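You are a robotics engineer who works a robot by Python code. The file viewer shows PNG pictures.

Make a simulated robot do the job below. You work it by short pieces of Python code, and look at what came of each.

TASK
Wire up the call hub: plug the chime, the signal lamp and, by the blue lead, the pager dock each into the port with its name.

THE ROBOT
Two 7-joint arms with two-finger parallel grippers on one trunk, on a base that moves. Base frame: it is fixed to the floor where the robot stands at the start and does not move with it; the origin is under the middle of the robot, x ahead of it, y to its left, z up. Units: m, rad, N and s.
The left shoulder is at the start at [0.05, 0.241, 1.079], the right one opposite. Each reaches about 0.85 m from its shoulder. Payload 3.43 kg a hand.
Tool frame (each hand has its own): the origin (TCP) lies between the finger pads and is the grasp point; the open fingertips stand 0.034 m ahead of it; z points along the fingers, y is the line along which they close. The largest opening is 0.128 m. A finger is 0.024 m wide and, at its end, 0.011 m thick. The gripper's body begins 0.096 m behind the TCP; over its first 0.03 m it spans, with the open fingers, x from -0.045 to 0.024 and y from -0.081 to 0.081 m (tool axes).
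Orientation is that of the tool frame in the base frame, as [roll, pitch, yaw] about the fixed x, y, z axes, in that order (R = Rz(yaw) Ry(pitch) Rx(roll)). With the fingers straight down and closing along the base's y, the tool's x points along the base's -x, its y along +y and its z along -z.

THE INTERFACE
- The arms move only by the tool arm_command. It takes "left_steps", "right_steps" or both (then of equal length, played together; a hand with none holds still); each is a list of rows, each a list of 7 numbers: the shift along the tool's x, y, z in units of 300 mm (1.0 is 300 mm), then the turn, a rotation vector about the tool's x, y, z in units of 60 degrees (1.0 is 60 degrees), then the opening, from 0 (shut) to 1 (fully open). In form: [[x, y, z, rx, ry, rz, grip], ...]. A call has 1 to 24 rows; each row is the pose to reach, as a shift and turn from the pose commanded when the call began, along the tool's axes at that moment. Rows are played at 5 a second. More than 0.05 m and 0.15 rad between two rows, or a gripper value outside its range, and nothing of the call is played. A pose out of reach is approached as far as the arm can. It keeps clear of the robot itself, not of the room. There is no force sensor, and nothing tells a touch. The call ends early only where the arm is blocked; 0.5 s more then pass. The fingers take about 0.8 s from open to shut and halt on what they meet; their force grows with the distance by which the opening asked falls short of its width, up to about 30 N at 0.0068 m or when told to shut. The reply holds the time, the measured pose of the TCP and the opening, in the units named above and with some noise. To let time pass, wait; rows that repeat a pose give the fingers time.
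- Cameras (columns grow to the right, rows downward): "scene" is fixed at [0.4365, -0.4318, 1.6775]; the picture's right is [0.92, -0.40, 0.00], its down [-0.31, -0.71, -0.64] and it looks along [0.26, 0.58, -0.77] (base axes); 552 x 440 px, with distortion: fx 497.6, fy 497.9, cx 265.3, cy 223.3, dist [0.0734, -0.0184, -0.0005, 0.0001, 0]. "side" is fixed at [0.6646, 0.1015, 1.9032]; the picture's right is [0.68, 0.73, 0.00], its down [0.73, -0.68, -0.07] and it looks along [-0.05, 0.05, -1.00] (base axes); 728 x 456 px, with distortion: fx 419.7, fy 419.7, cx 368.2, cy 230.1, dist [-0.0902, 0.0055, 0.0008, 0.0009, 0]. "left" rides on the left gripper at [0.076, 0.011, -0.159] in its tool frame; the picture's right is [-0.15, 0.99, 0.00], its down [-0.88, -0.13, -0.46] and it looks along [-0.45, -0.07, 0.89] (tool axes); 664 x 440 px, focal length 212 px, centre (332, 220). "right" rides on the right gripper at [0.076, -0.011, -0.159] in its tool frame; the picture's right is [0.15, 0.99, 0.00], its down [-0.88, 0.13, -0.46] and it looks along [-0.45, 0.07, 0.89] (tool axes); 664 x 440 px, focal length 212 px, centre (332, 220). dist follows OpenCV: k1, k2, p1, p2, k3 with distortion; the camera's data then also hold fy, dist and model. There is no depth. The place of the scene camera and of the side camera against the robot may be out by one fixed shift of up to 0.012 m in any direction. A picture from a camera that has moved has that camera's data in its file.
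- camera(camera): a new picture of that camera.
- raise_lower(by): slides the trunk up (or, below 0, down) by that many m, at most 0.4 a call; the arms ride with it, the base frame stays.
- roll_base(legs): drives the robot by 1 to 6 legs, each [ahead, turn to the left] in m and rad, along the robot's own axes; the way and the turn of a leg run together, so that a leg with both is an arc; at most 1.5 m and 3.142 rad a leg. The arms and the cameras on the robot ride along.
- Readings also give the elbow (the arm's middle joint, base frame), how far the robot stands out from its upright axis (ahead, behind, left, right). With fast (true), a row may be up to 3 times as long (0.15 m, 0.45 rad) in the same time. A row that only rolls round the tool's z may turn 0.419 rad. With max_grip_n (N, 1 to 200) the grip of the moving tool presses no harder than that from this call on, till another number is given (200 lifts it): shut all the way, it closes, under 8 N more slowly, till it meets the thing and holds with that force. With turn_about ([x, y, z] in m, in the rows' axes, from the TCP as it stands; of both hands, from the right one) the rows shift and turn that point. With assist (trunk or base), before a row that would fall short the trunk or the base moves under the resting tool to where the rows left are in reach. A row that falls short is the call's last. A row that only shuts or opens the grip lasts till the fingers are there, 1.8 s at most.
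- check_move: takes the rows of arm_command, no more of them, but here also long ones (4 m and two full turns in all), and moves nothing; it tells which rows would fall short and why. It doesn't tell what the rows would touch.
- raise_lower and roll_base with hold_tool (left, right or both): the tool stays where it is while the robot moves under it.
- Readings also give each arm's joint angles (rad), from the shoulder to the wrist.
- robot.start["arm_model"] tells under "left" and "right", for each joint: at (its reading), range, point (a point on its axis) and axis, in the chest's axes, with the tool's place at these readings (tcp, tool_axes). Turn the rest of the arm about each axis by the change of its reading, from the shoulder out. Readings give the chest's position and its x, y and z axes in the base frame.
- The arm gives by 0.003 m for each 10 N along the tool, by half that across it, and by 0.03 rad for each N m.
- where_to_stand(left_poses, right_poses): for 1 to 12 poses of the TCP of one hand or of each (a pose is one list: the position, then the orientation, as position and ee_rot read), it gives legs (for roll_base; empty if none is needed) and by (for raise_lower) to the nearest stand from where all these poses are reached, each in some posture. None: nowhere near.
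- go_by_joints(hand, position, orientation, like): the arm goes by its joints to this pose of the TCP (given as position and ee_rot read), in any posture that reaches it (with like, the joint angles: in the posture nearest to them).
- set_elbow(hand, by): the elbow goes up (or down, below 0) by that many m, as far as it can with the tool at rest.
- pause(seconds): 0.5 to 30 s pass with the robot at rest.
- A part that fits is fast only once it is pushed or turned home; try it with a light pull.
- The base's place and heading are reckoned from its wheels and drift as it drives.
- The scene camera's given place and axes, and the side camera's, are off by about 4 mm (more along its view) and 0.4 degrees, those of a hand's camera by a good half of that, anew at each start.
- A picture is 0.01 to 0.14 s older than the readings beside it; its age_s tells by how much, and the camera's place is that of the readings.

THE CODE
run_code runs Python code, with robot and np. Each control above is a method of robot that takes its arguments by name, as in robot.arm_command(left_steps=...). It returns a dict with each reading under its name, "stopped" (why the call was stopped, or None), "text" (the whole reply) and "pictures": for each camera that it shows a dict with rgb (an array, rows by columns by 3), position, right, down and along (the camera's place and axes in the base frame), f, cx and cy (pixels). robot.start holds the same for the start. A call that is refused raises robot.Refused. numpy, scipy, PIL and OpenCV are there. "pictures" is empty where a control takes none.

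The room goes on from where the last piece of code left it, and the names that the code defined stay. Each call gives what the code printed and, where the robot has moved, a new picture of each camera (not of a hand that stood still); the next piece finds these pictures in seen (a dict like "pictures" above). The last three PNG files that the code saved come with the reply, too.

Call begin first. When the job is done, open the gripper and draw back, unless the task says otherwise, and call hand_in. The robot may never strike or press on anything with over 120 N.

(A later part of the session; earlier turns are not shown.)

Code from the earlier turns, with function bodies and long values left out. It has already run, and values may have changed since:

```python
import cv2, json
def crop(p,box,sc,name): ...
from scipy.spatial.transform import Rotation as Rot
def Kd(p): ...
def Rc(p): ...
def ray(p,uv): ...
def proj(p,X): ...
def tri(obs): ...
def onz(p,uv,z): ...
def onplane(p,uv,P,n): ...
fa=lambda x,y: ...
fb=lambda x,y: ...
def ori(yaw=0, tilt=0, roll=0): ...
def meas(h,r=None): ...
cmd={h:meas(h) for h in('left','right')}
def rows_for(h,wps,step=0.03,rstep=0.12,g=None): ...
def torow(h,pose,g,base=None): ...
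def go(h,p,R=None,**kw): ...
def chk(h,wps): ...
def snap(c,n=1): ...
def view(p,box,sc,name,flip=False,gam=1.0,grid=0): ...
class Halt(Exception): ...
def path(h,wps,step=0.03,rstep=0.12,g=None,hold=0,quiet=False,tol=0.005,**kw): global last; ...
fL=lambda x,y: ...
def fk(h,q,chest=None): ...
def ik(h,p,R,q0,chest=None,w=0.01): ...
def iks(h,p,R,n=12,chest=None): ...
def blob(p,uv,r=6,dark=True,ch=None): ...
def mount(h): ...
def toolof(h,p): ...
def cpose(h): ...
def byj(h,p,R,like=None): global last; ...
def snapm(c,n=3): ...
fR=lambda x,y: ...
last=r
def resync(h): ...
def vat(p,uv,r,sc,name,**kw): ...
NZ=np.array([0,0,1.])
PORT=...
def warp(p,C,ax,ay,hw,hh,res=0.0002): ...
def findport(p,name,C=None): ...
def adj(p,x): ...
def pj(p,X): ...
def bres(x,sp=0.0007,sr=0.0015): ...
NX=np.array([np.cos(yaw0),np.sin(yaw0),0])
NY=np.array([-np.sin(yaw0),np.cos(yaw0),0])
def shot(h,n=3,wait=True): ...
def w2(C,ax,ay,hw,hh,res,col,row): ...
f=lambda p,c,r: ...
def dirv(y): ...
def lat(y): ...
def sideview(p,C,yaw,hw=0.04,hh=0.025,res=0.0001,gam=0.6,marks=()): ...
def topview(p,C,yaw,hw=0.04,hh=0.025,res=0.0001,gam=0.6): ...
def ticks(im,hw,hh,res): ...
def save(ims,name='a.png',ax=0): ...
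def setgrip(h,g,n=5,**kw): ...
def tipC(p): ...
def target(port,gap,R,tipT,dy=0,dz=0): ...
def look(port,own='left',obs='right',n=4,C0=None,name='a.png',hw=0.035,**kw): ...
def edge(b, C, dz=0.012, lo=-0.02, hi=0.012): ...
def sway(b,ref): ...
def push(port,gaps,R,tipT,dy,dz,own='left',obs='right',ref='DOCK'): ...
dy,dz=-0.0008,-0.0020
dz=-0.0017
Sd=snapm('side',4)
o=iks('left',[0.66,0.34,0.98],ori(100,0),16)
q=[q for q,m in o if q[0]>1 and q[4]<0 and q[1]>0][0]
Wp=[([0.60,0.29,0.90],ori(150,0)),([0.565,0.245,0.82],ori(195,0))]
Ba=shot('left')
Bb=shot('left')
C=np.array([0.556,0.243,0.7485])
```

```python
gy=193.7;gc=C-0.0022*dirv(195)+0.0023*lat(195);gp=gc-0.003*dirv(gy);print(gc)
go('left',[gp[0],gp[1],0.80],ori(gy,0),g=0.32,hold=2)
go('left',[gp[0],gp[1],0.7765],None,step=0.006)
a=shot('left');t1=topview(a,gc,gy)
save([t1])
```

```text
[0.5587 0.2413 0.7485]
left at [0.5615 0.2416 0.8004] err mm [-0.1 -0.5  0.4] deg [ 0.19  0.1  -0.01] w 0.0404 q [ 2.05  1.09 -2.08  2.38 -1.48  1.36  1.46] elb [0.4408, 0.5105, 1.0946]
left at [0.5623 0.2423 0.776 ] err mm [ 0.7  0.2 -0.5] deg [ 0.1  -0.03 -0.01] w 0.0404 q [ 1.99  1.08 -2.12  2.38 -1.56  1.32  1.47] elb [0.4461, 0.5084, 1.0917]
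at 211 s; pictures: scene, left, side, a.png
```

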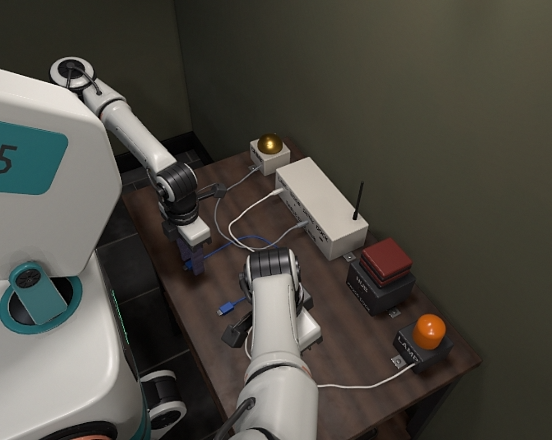

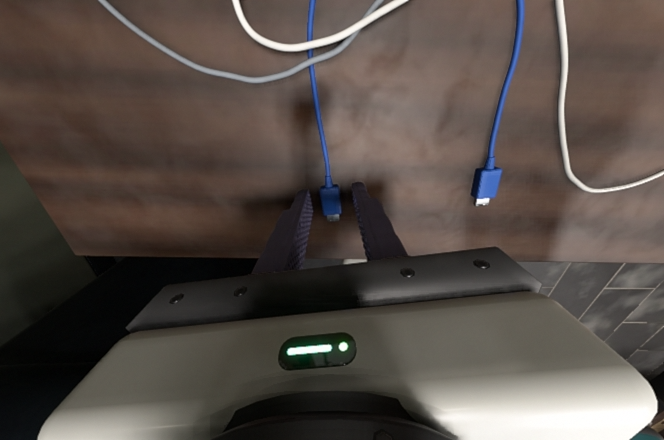

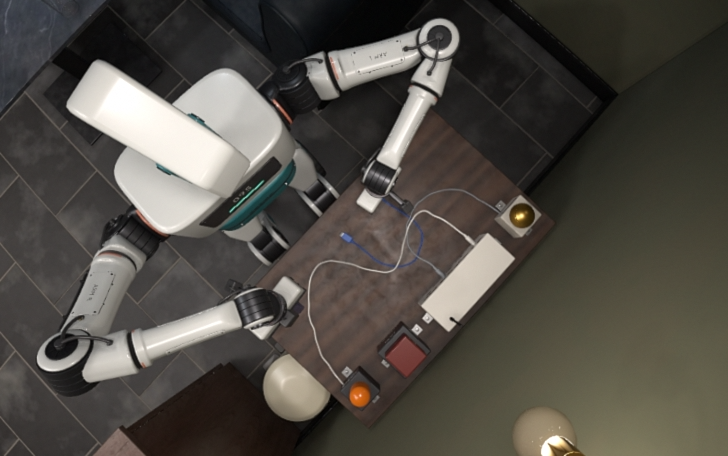

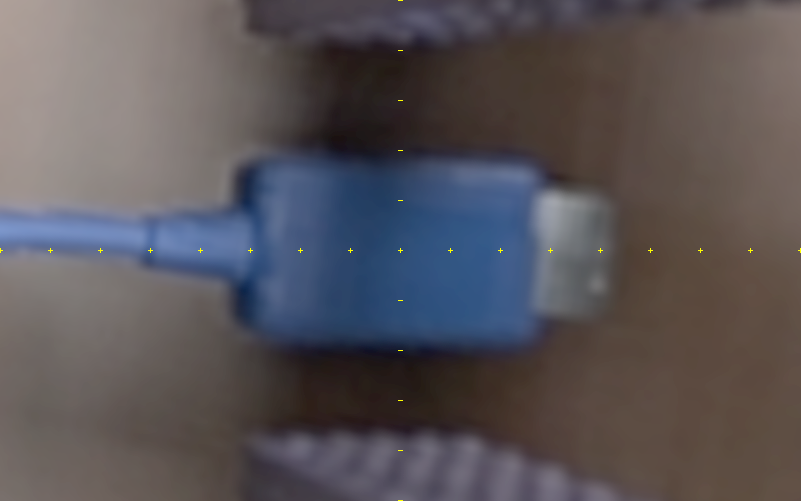

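```python
gp2=gp-0.001*lat(gy)-0.0005*dirv(gy)
go('left',[gp2[0],gp2[1],0.7765],None,quiet=True)
setgrip('left',0.18,2,quiet=True)
setgrip('left',0.0,2)
go('left',[gp2[0],gp2[1],0.80],None,step=0.008)
a=shot('left');save([topview(a,tipC(a),gy)])
path('left',[([0.545,0.28,0.82],ori(160,0)),([0.535,0.36,0.83],ori(110,0))],step=0.012,rstep=0.08)
```

```text
left at [0.5629 0.2435 0.7767] err mm [1.  0.4 0.2] deg [ 0.1  -0.03 -0.01] w 0.0168 q [ 1.99  1.09 -2.12  2.37 -1.56  1.32  1.47] elb [0.4448, 0.5083, 1.089]
left at [0.5615 0.244  0.7987] err mm [-0.4  0.9 -1.3] deg [ 0.1  -0.03 -0.01] w 0.0168 q [ 2.04  1.1  -2.07  2.38 -1.49  1.37  1.46] elb [0.4377, 0.5097, 1.0932]
left at [0.5357 0.3596 0.8307] err mm [ 0.7 -0.4  0.7] deg [ 0.14 -0.23 -0.07] w 0.0168 q [ 2.1   1.6  -1.96  2.37 -1.48  1.68 -0.45] elb [0.3088, 0.5515, 1.033]
at 219 s; pictures: scene, left, side, a.png
```

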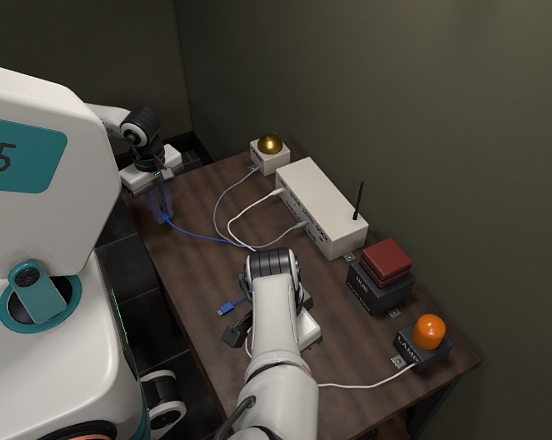

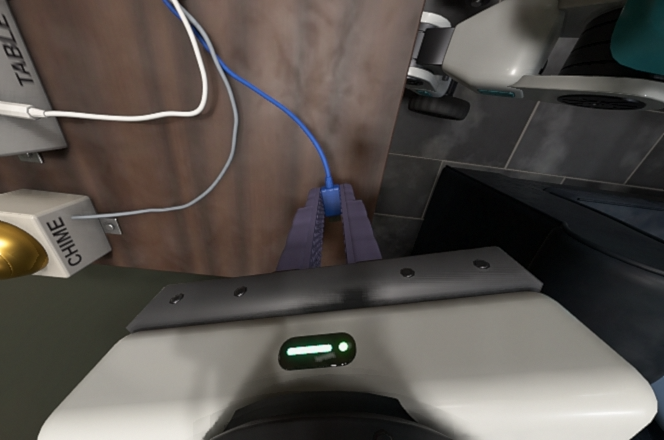

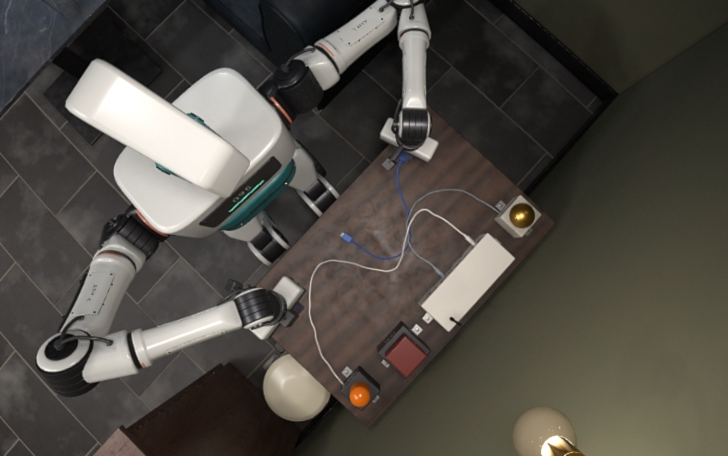

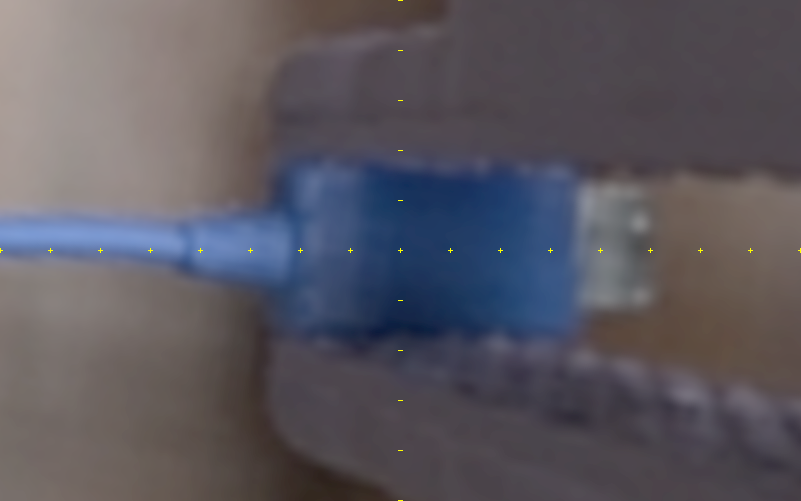

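```python
path('left',[([0.525,0.415,0.85],ori(105,0))],step=0.012,rstep=0.08)
Sd=snapm('side',4);view(Sd,(300,120,520,320),4.5,'a.png',gam=0.8)
```

```text
left at [0.5234 0.4147 0.8503] err mm [-1.6 -0.3  0.3] deg [-0.12  0.    0.34] w 0.0168 q [ 2.17  1.75 -1.91  2.28 -1.48  1.83 -0.75] elb [0.269, 0.5489, 1.0057]
at 221 s; pictures: scene, left, side, a.png
```

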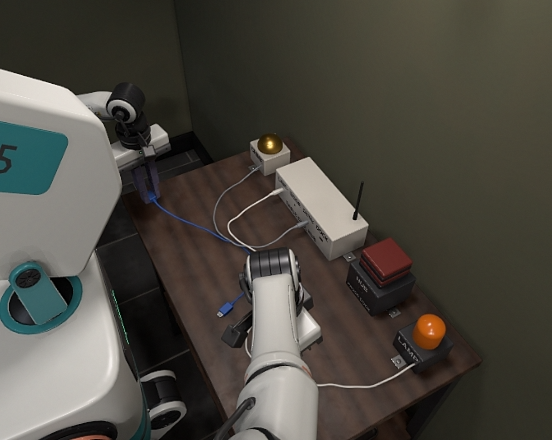

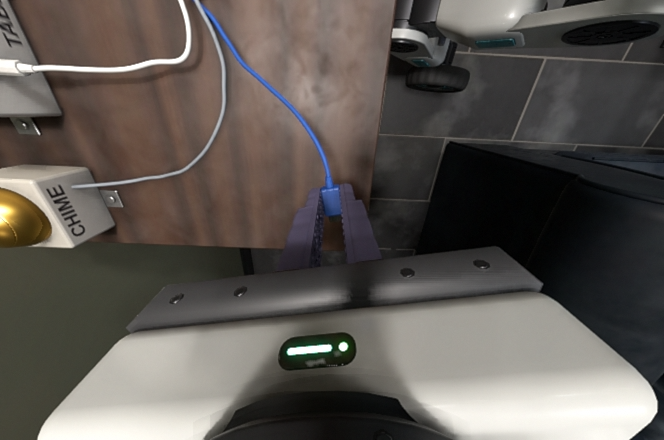

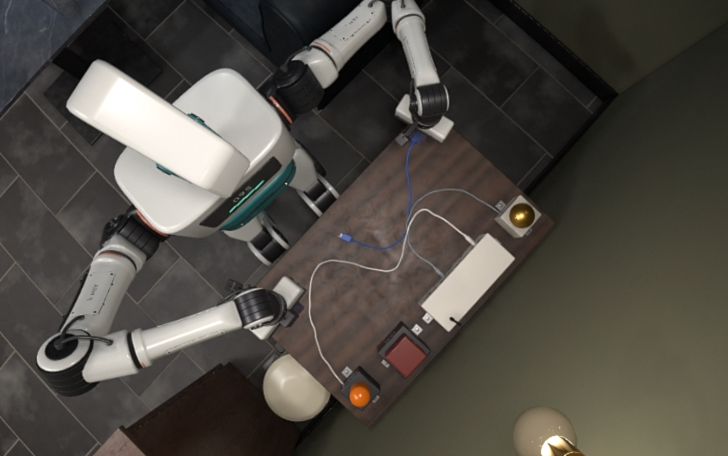

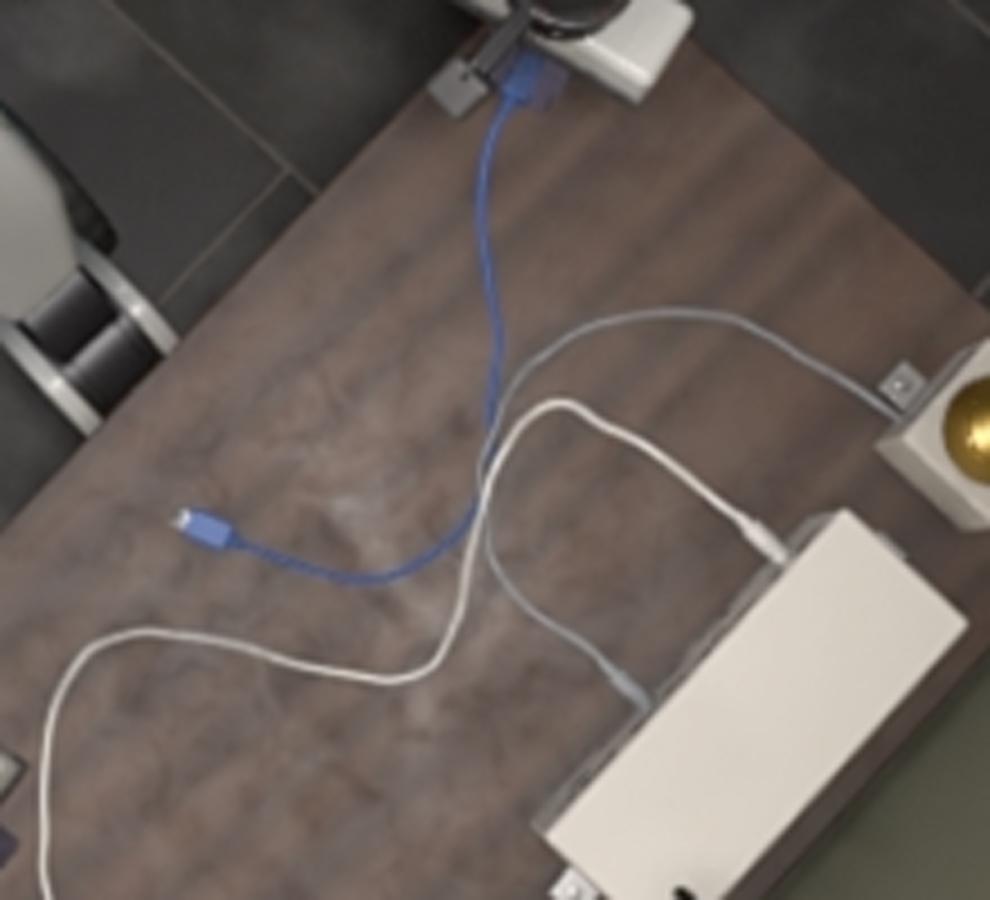

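```python
path('left',[([0.51,0.445,0.86],ori(105,0))],step=0.012,rstep=0.08)
Sd=snapm('side',4);view(Sd,(300,120,520,320),4,'a.png',gam=0.8)
path('left',[([0.56,0.40,0.94],ori(85,0)),([0.63,0.34,0.95],ori(55,0))],step=0.015,rstep=0.08)
```

```text
left at [0.5088 0.445  0.859 ] err mm [-1.2  0.  -1. ] deg [-0.21 -0.09  0.34] w 0.0168 q [ 2.18  1.84 -1.84  2.25 -1.48  1.92 -0.87] elb [0.2461, 0.5469, 0.9913]
left at [0.6312 0.3395 0.9503] err mm [ 1.2 -0.5  0.3] deg [-0.1  -0.25 -0.13] w 0.0168 q [ 2.17  1.19 -1.77  1.94 -1.24  1.82 -1.43] elb [0.4074, 0.5246, 1.1045]
at 226 s; pictures: scene, left, side, a.png
```

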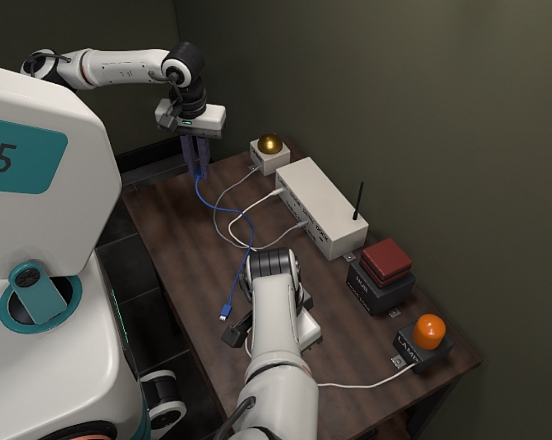

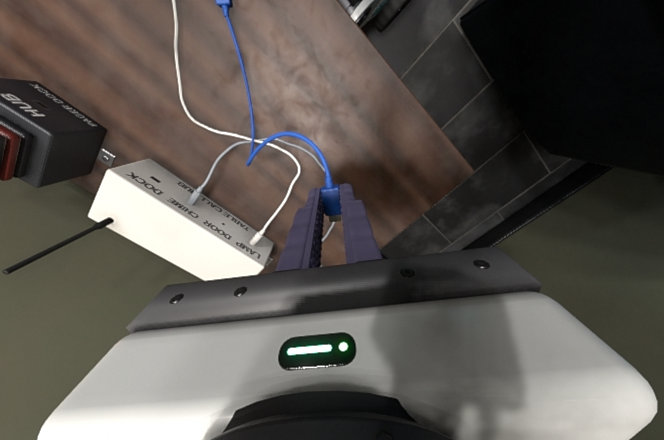

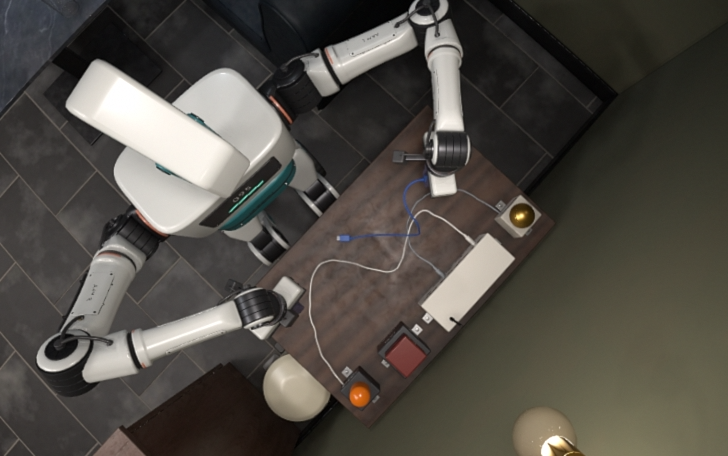

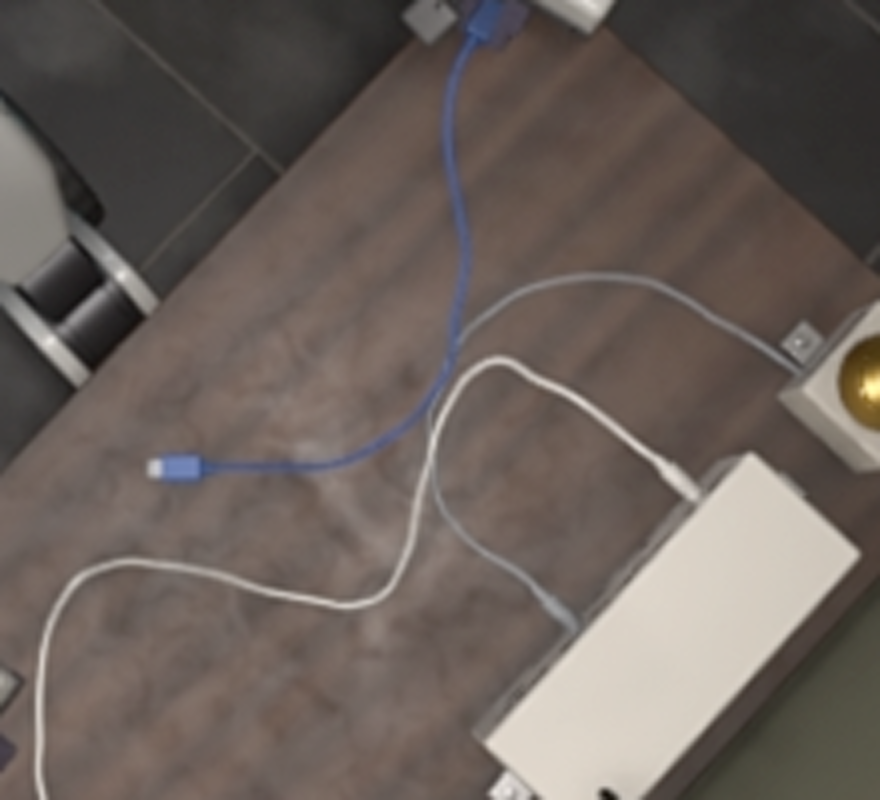

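```python
tipB=np.array([-0.0255,0,0.0315]);Rins=ori(4.25,0.3)
go('right',[0.64,-0.14,0.92],ori(45,35))
path('left',[([0.72,0.25,0.92],ori(25,0)),([0.78,0.17,0.87],Rins),(target('DOCK',0.025,Rins,tipB),Rins)],step=0.015,rstep=0.08)
path('right',[([0.68,-0.02,0.89],ori(70,55)),([0.715,0.095,0.838],ori(90,62))])
dy,dz=-0.0005,-0.001
go('left',target('DOCK',0.012,Rins,tipB,dy,dz),Rins,step=0.005)
a,b=look('DOCK')
```

```text
right at [ 0.6405 -0.1389  0.9199] err mm [ 0.5  1.1 -0.1] deg [-0.02  0.05  0.03] w 0.0 q [ 2.38  1.09 -2.13  2.4  -1.5   0.89 -2.61] elb [0.4176, -0.5063, 1.1461]
left at [0.7978 0.1573 0.8116] err mm [ 0.3 -1.7 -1.5] deg [-0.1   0.18  0.08] w 0.0168 q [ 1.73  0.46 -1.8   1.31 -1.39  1.46 -2.24] elb [0.581, 0.3633, 1.0802]
time: 233.9
left_position: [0.7981, 0.1578, 0.8118]
left_ee_rot: [-3.14, 0.004, -3.066]
left_gripper_width: 0.0168
left_joint angles: [1.731, 0.459, -1.798, 1.314, -1.393, 1.457, -2.243]
left_elbow: [0.5827, 0.3635, 1.0776]
right_position: [0.677, -0.0266, 0.8928]
right_ee_rot: [3.138, 0.934, -1.956]
right_gripper_width: 0.0
right_joint angles: [1.979, 0.899, -2.053, 2.206, -1.555, 0.367, -3.019]
right_elbow: [0.4904, -0.471, 1.1119]
right hand out of reach, approached as far as the arm can: row 5 (row 5: joint 7 at its end (1 is at the shoulder); short by 0.008 m and 0.035 rad)
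right joints allow a turn about the tool's z of: [6.283, 0.0]
trunk travel left (down, up): [-0.207, 0.194]
robot x, y, heading: [0.2462, -0.0022, 0.003]
stands out: [0.598, 0.28, 0.431, 0.54]
chest position: [0.2473, 0.0023, 1.038]
chest axes: [[1.0, 0.0043, 0.0001], [-0.0043, 1.0, 0.0], [-0.0001, 0.0, 1.0]]
Traceback (most recent call last):
  File "code49", line 5, in <module>
    path('right',[([0.68,-0.02,0.89],ori(70,55)),([0.715,0.095,0.838],ori(90,62))])
    ~~~~^^^^^^^^^^^^^^^^^^^^^^^^^^^^^^^^^^^^^^^^^^^^^^^^^^^^^^^^^^^^^^^^^^^^^^^^^^^
  File "code8", line 13, in path
    print(r['text']);cmd[h]=meas(h);raise Halt('stopped')
                                    ^^^^^^^^^^^^^^^^^^^^^
Halt: stopped
at 234 s; pictures: scene, right, left, side
```

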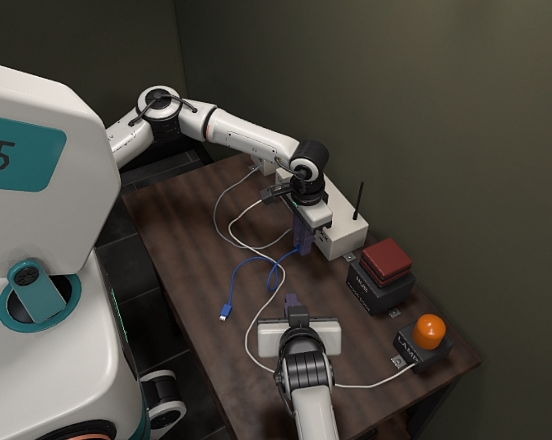

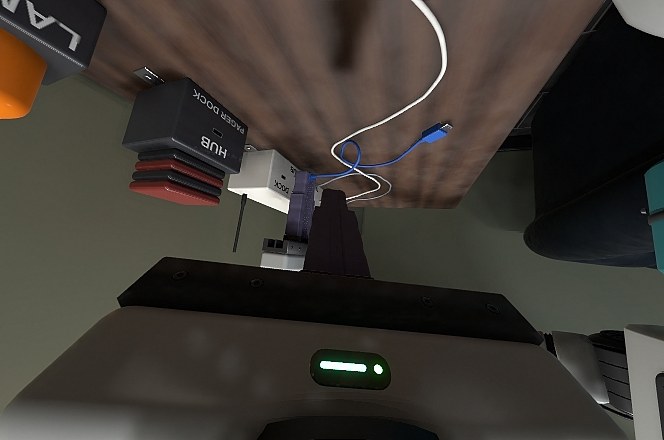

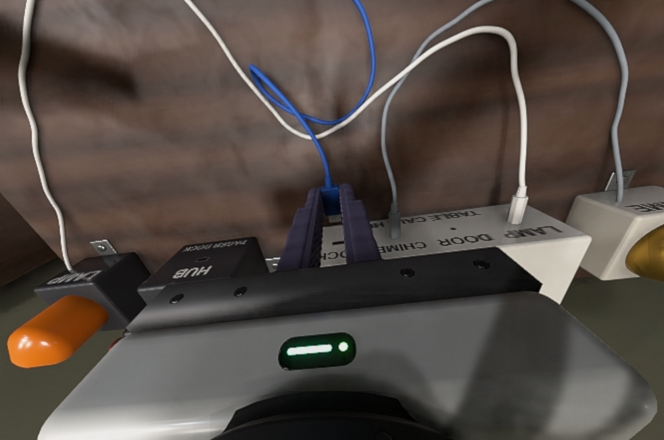

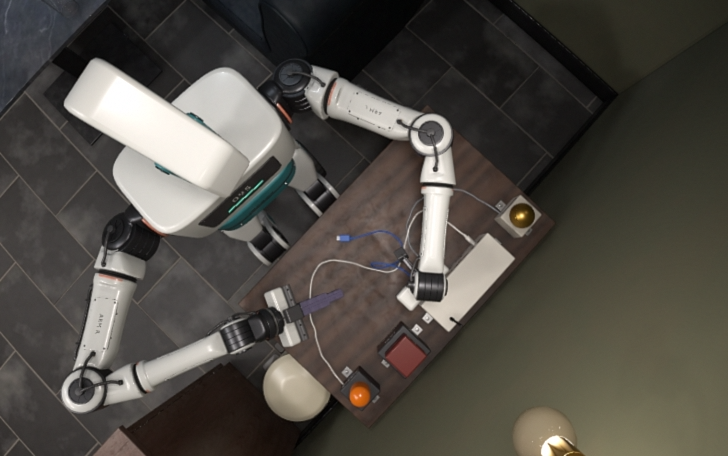

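```python
resync('right')
go('right',[0.73,0.0,0.87],ori(45,58))
Wp=[([0.72,0.05,0.86],ori(70,62)),([0.715,0.095,0.838],ori(88,62))]
r=chk('right',Wp)
if 'every' in r['text']:
    path('right',Wp,rstep=0.08)
    dy,dz=-0.0005,-0.001
    go('left',target('DOCK',0.012,Rins,tipB,dy,dz),Rins,step=0.005)
    a,b=look('DOCK')
```

```text
right at [ 0.7299 -0.0006  0.8696] err mm [-0.1 -0.6 -0.4] deg [ 0.29  0.07 -0.14] w 0.0 q [ 1.63  0.74 -1.78  2.22 -2.56  0.75 -1.96] elb [0.5419, -0.4332, 1.0455]
every row is in reach
right at [0.7142 0.0942 0.8375] err mm [-0.8 -0.8 -0.5] deg [ 0.23  0.14 -0.13] w 0.0 q [ 1.96  0.29 -2.4   1.69 -2.34 -0.42 -2.23] elb [0.584, -0.3133, 1.1328]
left at [0.8115 0.1593 0.8093] err mm [ 1.  -0.1 -2.8] deg [-0.1   0.18  0.08] w 0.0168 q [ 1.72  0.43 -1.79  1.24 -1.39  1.47 -2.29] elb [0.5869, 0.3582, 1.0743]
[('DOOR', array([ 1.43, -0.27])), ('DOCK', array([ 0.61, -0.56]))]
[('DOOR', array([-5.95,  5.9 ])), ('DOCK', array([-1.14, -1.16]))]
tool [0.8082 0.1608 0.8127] cmd [0.8105 0.1594 0.8121]
at 239 s; pictures: scene, right, left, side, a.png
```

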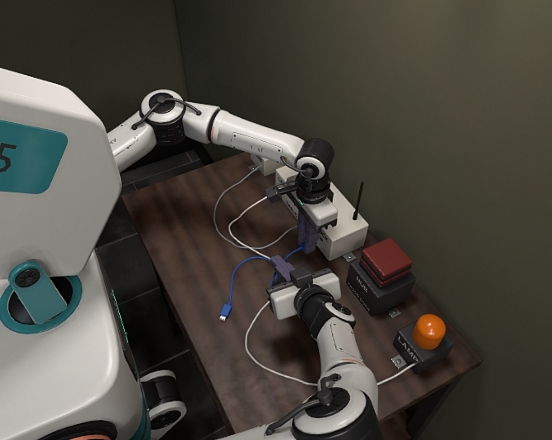

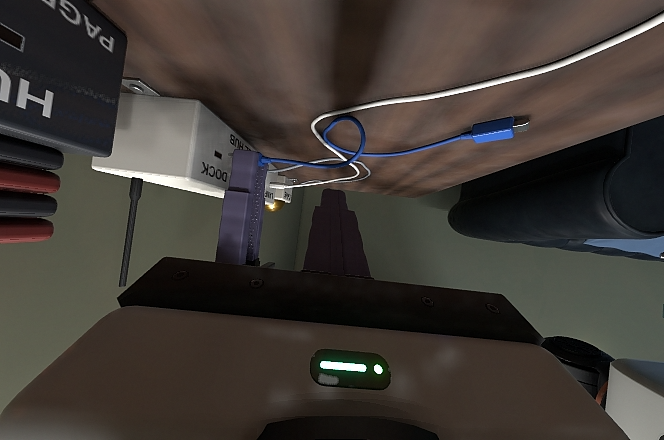

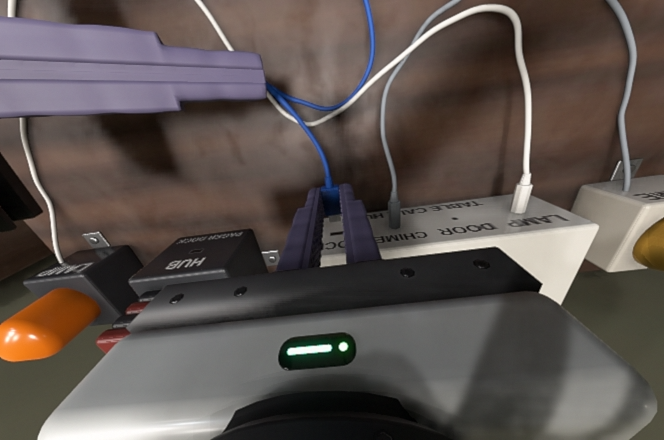

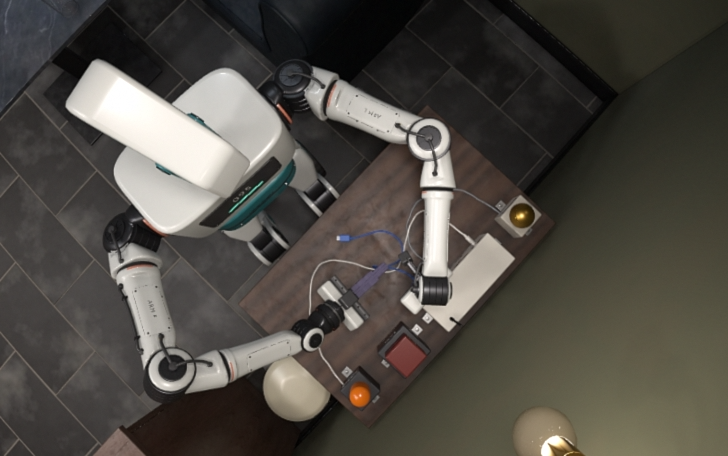

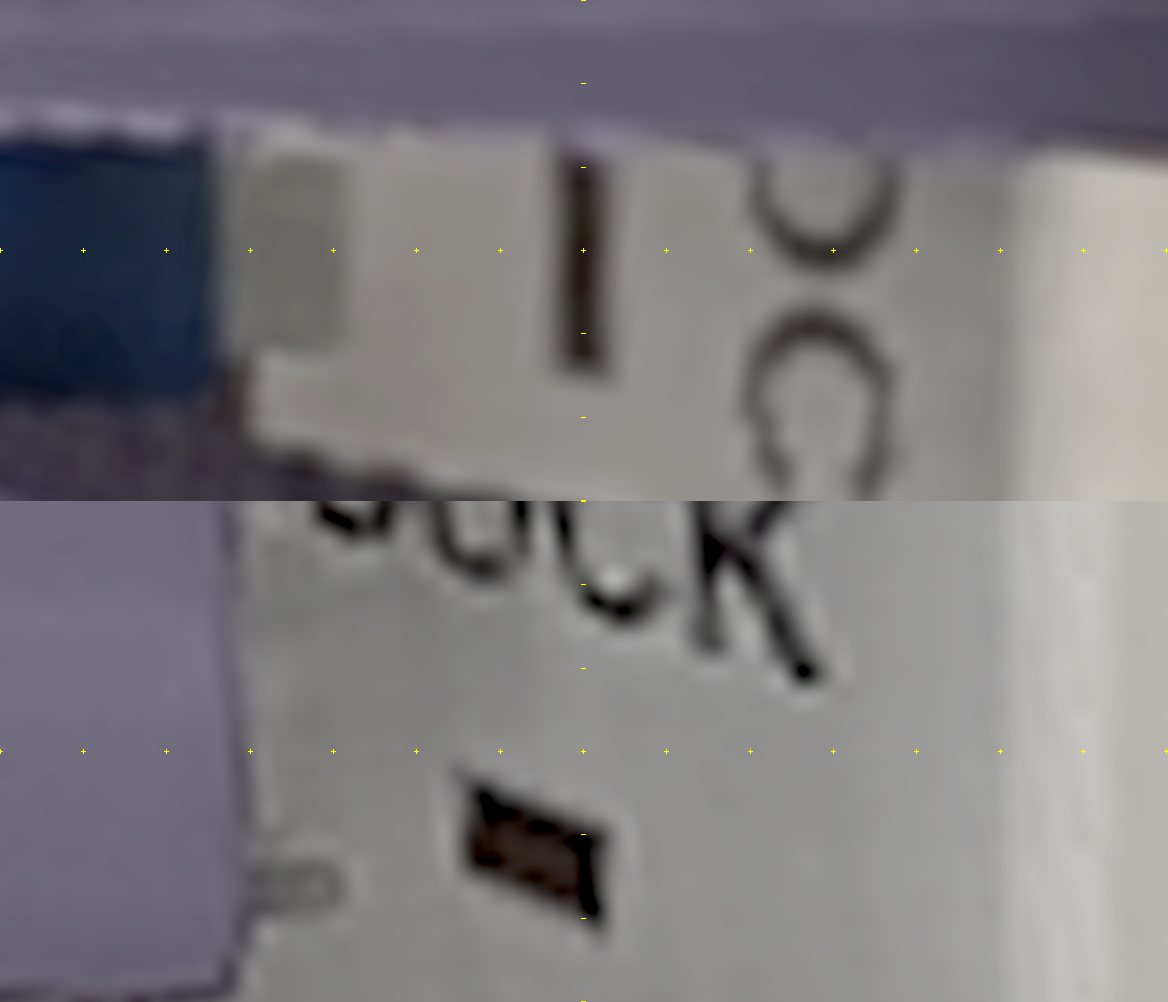

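```python
path('left',[(target('DOCK',0.03,Rins,tipB),Rins),([0.80,0.12,0.878],Rins)],step=0.012)
go('right',[0.74,0.085,0.85],ori(88,66))
a=shot('left',4);b=shot('right',4,wait=False);print(b['position'],a['tool'][0])
T=a['tool'][0]+a['tool'][1]@tipB
save([topview(a,T,4.25,0.035,0.015,0.00006),sideview(b,T,4.25,0.035,0.015,0.00006)])
```

```text
left at [0.8007 0.12   0.8793] err mm [0.7 0.  1.3] deg [-0.1   0.06  0.08] w 0.0168 q [ 1.82  0.35 -1.73  1.22 -1.33  1.58 -2.22] elb [0.5903, 0.3323, 1.1072]
right at [0.7382 0.084  0.8486] err mm [-1.8 -1.  -1.4] deg [ 0.12 -0.06 -0.04] w 0.0 q [ 1.94  0.31 -2.41  1.6  -2.36 -0.54 -2.22] elb [0.5828, -0.3202, 1.1279]
[ 0.7428 -0.0927  0.8423] [0.7989 0.1205 0.8799]
at 242 s; pictures: scene, right, left, side, a.png
```

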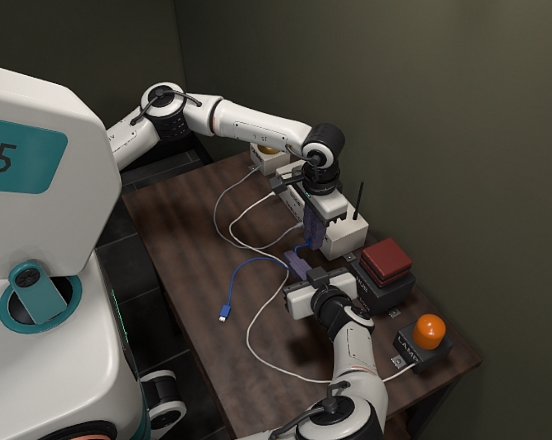

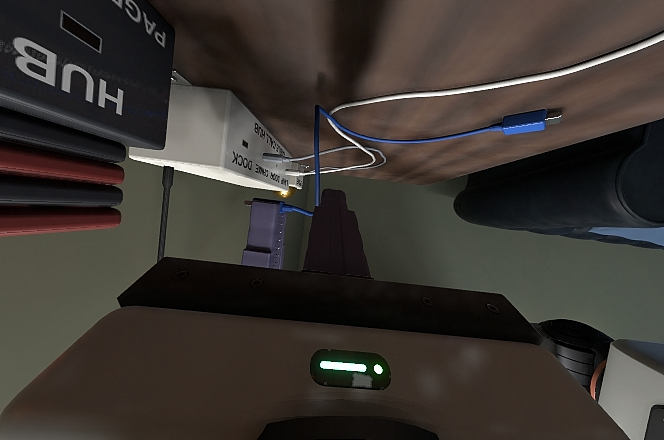

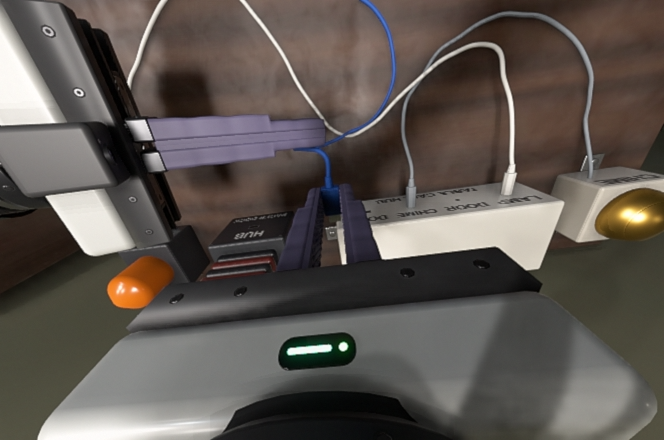

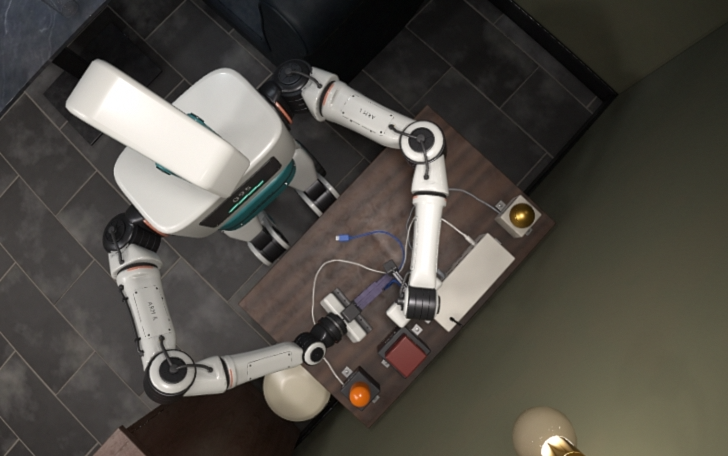

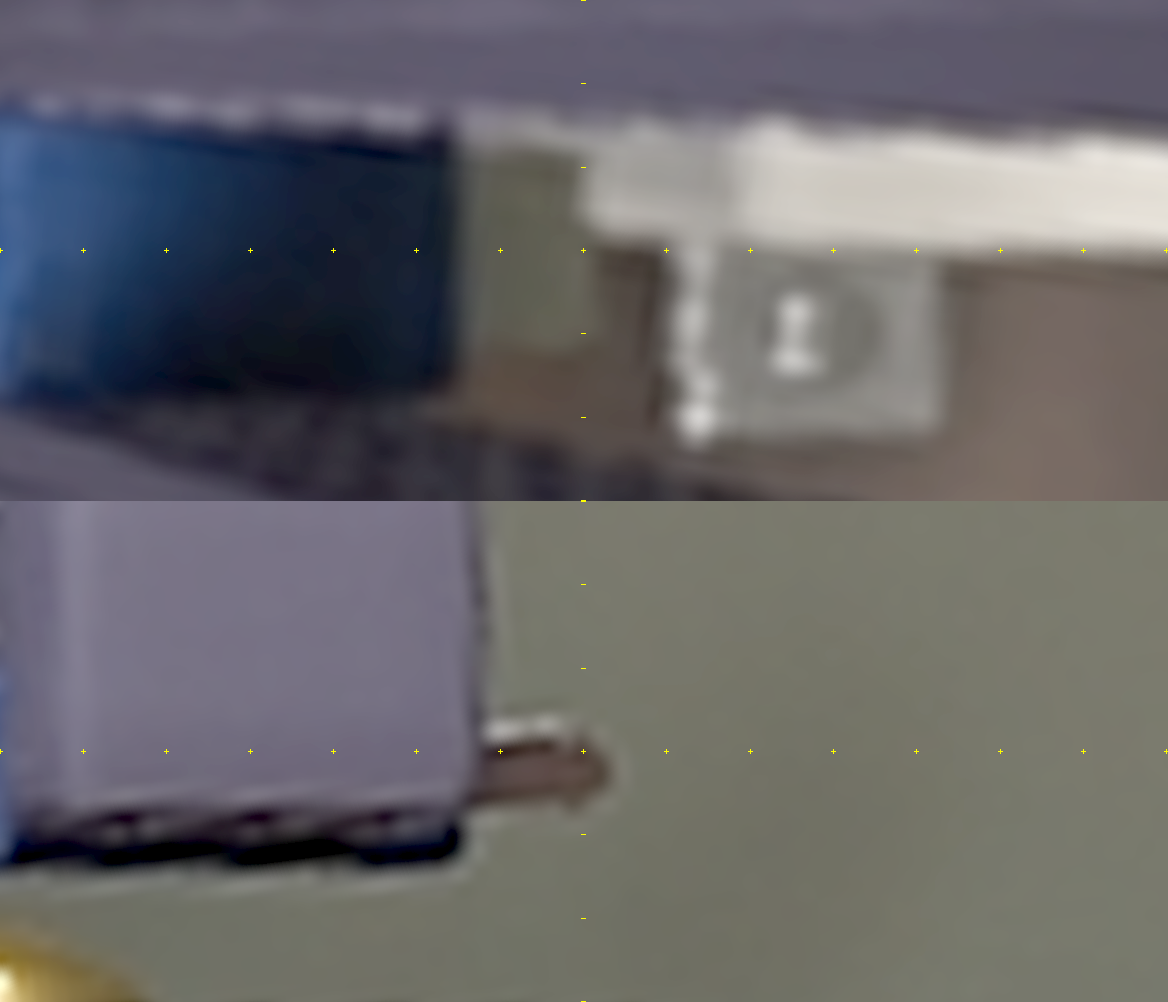

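```python
def look(port,own='left',obs='right',n=4,name='a.png',hw=0.025,ref=(None,None),hh=0.012):
    a=shot(own,n);b=shot(obs,n,wait=False);out=[]
    for p,fn,nrm,m in((a,topview,NZ,ref[0] or port),(b,sideview,NY,ref[1] or port)):
        uv,_=findport(p,m);o=np.zeros(3) if uv is None else onplane(p,uv,PORT[m],NX)-PORT[m]
        print(m,uv is not None,(o@np.array([NY,NZ]).T*1000).round(2))
        C=onplane(p,pj(p,PORT[port]+o),PORT[port],nrm)
        im=fn(p,C,4.25,hw=hw,hh=hh,res=0.00006*hw/0.035,gam=1.0).astype(float)
        lo,hi=np.percentile(im,[1,99]);out.append((np.clip((im-lo)/(hi-lo),0,1)*255).astype(np.uint8))
    save(out,name);print('tool',a['tool'][0],'cmd',cmd[own][0]);return a,b
Rins=ori(4.25,0.0)
path('left',[([0.795,0.158,0.85],Rins),(target('DOCK',0.02,Rins,tipB),Rins)],step=0.012)
dy,dz=-0.0013,-0.0004
go('left',target('DOCK',0.004,Rins,tipB,dy,dz),Rins,step=0.004,hold=1)
a,b=look('DOCK')
```

```text
left at [0.8029 0.16   0.8124] err mm [ 0.3  0.6 -0.8] deg [-0.07 -0.24  0.08] w 0.0168 q [ 1.74  0.45 -1.8   1.28 -1.38  1.46 -2.26] elb [0.5797, 0.3631, 1.0759]
left at [0.8176 0.1588 0.8128] err mm [-1.1 -0.4 -0. ] deg [-0.08 -0.12  0.08] w 0.0168 q [ 1.73  0.41 -1.79  1.19 -1.38  1.47 -2.31] elb [0.5836, 0.3481, 1.0727]
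DOCK True [0.79 0.58]
DOCK True [ 0.79 -1.35]
tool [0.8169 0.1604 0.8136] cmd [0.8187 0.1592 0.8128]
at 246 s; pictures: scene, left, side, a.png
```

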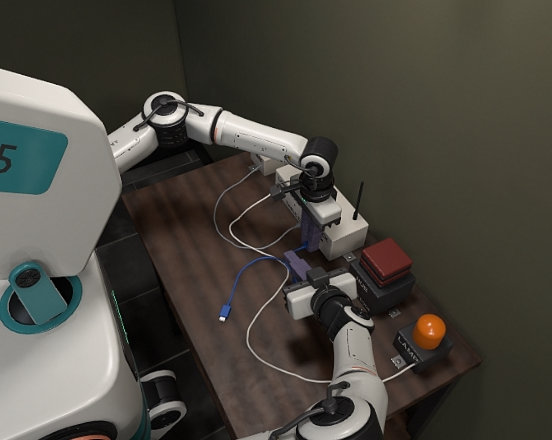

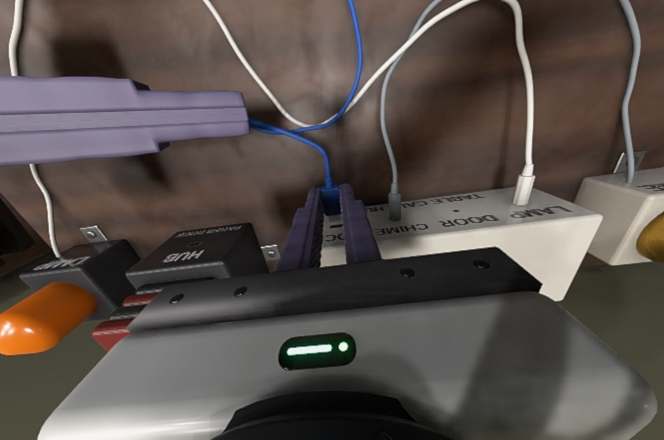

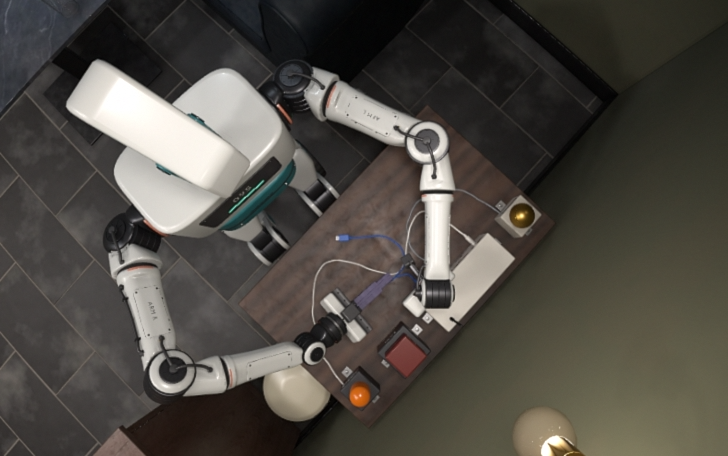

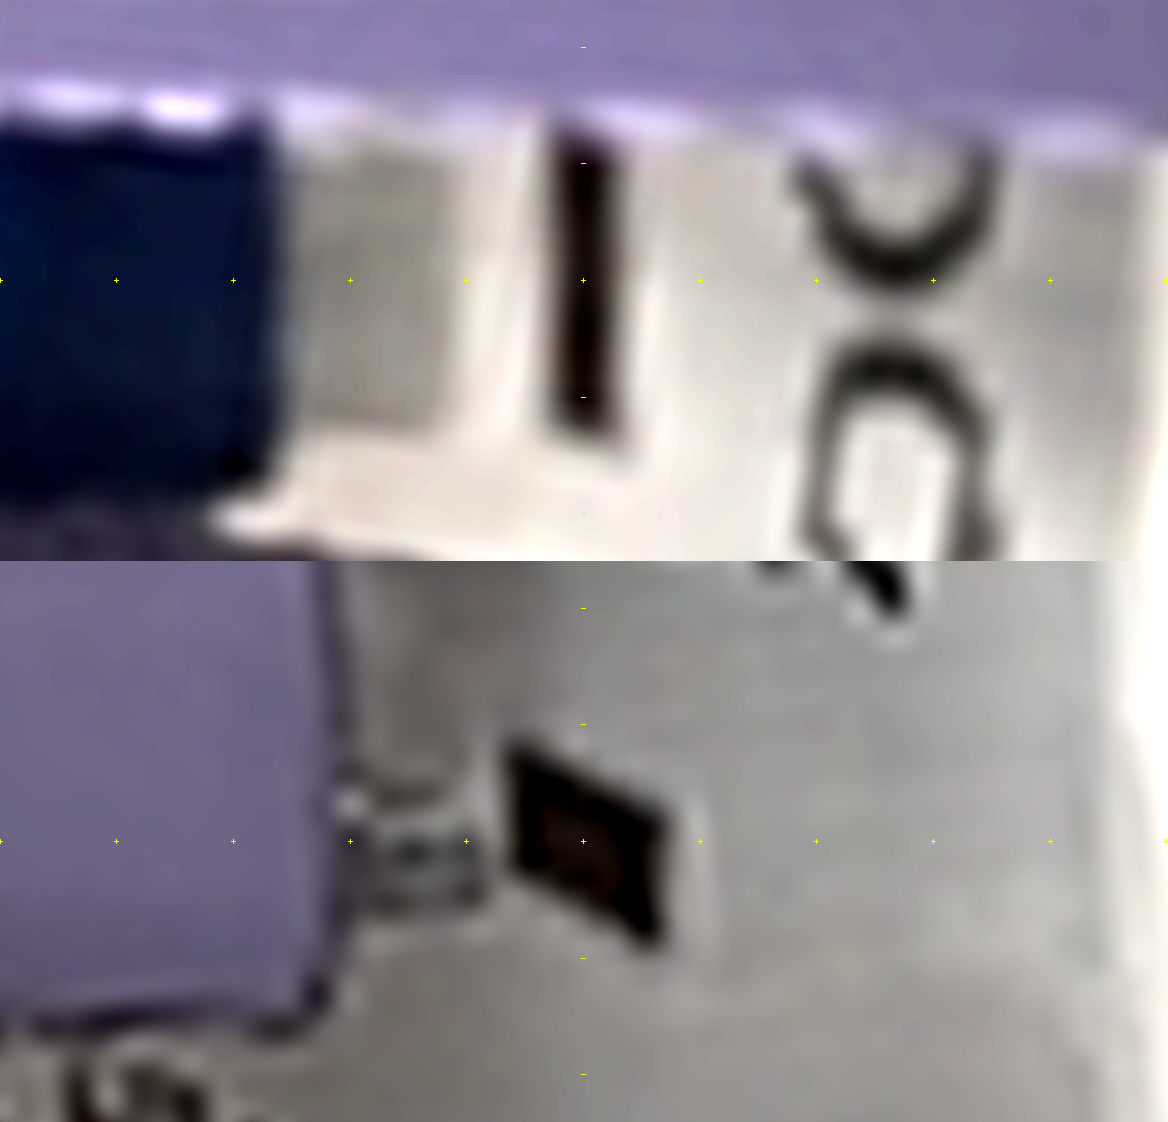

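```python
dy,dz=-0.0013,-0.0013
go('left',target('DOCK',0.0015,Rins,tipB,dy,dz),Rins,step=0.002,hold=2)
a,b=look('DOCK')
```

```text
left at [0.8195 0.1595 0.8112] err mm [-1.7  0.1 -0.7] deg [-0.07 -0.24  0.08] w 0.0168 q [ 1.72  0.4  -1.79  1.18 -1.38  1.47 -2.32] elb [0.5893, 0.3471, 1.0739]
DOCK True [0.1  0.62]
DOCK True [ 0.36 -0.96]
tool [0.8199 0.1598 0.8116] cmd [0.8212 0.1594 0.8119]
at 248 s; pictures: scene, side, a.png
```

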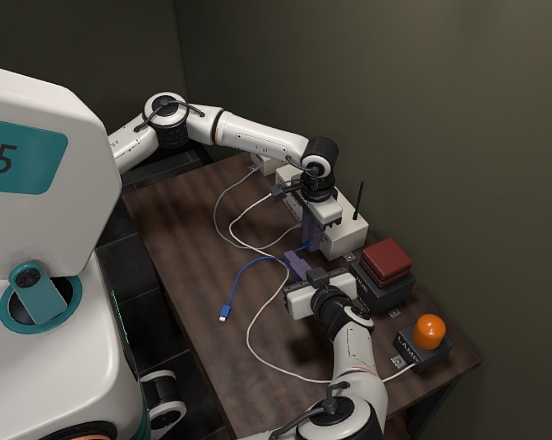

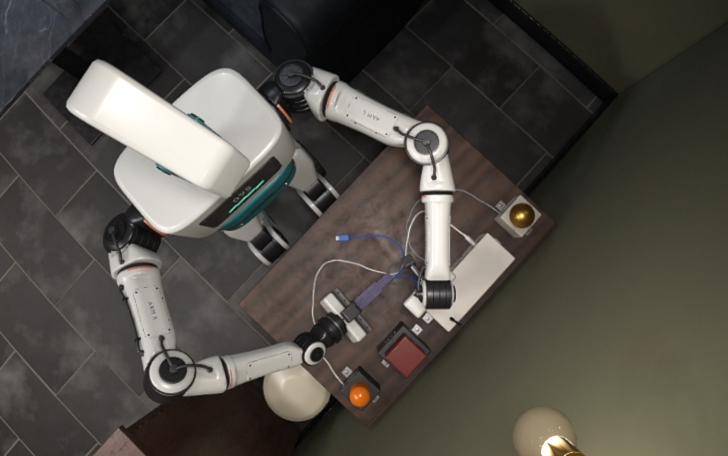

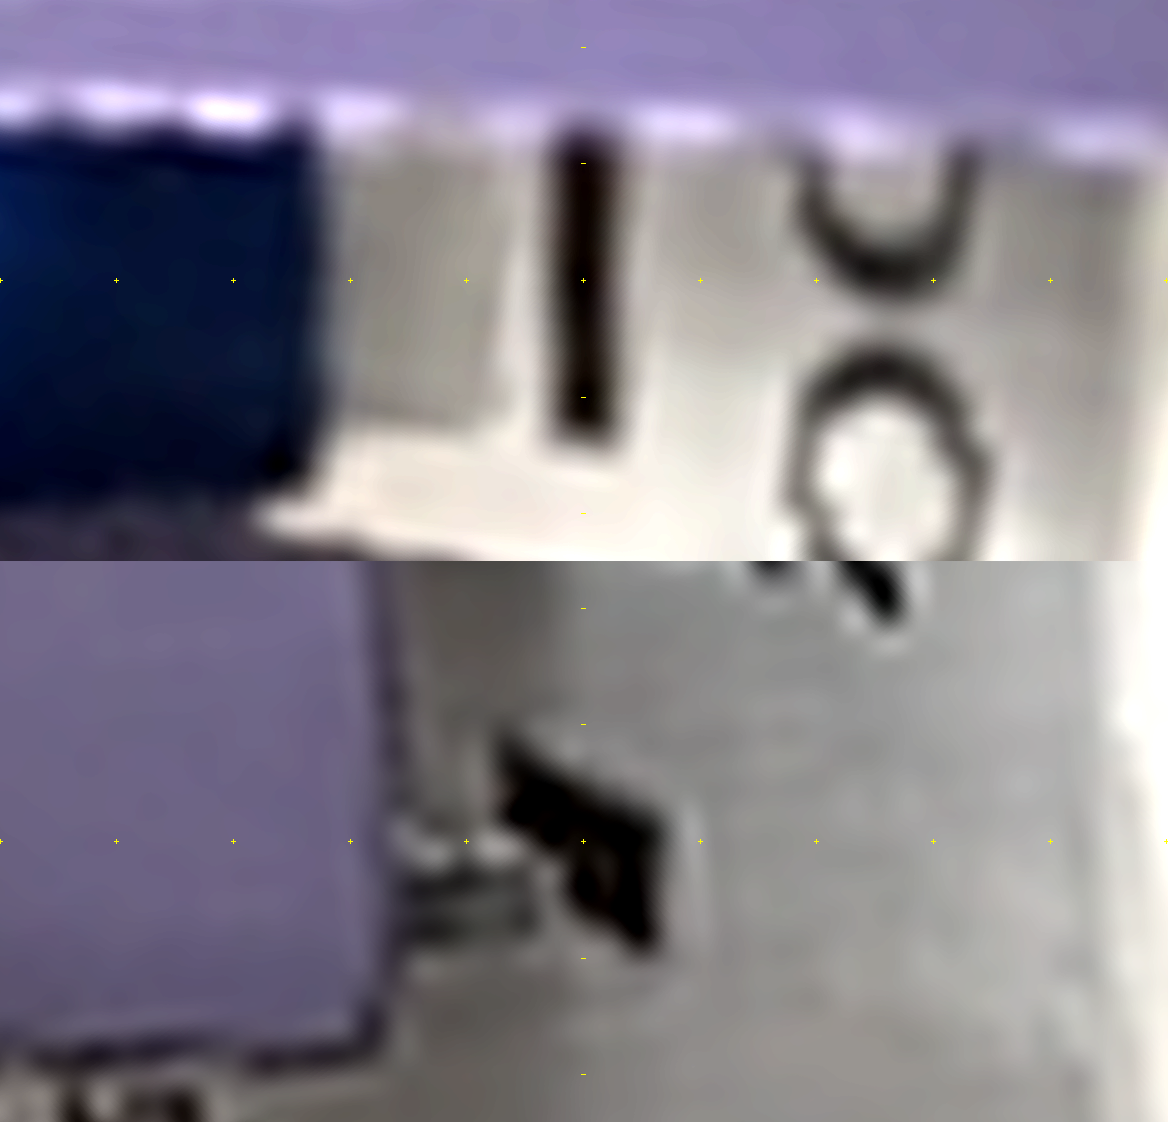

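```python
def push(port,gaps,R,tipT,dy,dz,own='left',obs='right',ref='DOCK'):
    for g in gaps:
        go(own,target(port,g/1000,R,tipT,dy,dz),R,step=0.001,hold=1,quiet=True,tol=0.012)
        b=shot(obs,2);p,Rm=cpose(own);e=edge(b,PORT[port],hi=0.025);sw=sway2(b)
        print('gap',g,'edge',e,'sway %.2f true %.2f'%(sw,e-sw),'dev',((p-cmd[own][0])@np.array([NX,NY,NZ]).T*1000).round(1),((meas(own)[0]-cmd[own][0])@np.array([NX,NY,NZ]).T*1000).round(1),np.degrees(Rot.from_matrix(Rm@cmd[own][1].T).as_rotvec()).round(2),last[own+'_gripper_width'])
def setref(b,C,hw=0.012,hh=0.012):
    global REF
    REF=(C,warp(b,C,NX,-NZ,hw,hh,0.0001)[0],hw,hh)
def sway2(b):
    C,t,hw,hh=REF;im=warp(b,C,NX,-NZ,hw+0.008,hh+0.004,0.0001)[0]
    m=cv2.matchTemplate(im,t,cv2.TM_CCOEFF_NORMED);y,x=np.unravel_index(m.argmax(),m.shape);return (x-80)*0.1
setref(b,PORT['DOCK']-0.032*NY+0.035*NZ)
dz=-0.0012
push('DOCK',[0.5,-2,-4,-6],Rins,tipB,dy,dz)
a,b=look('DOCK',ref=('DOOR',None))
```

```text
gap 0.5 edge -7.1 sway 0.00 true -7.10 dev [-1.4  1.3  0. ] [ 0.7 -0.3 -0.6] [-0.09 -0.09  0.1 ] 0.0168
gap -2 edge -4.7 sway 0.00 true -4.70 dev [-2.  -0.9  0.8] [-0.1  0.  -0.2] [-0.07 -0.1  -0.02] 0.0168
gap -4 edge -2.75 sway -0.10 true -2.65 dev [-2.8  0.5  0.4] [-0.8  1.1  0.3] [-0.1  -0.04  0.09] 0.0168
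gap -6 edge -1.5 sway -0.20 true -1.30 dev [-2.9  1.4  1.6] [-2.2 -0.5  0.3] [0.08 0.23 0.05] 0.0168
DOOR True [0.3  1.33]
DOCK False [0. 0.]
tool [0.8257 0.1612 0.8136] cmd [0.8287 0.16   0.812 ]
at 254 s; pictures: scene, left, side, a.png
```

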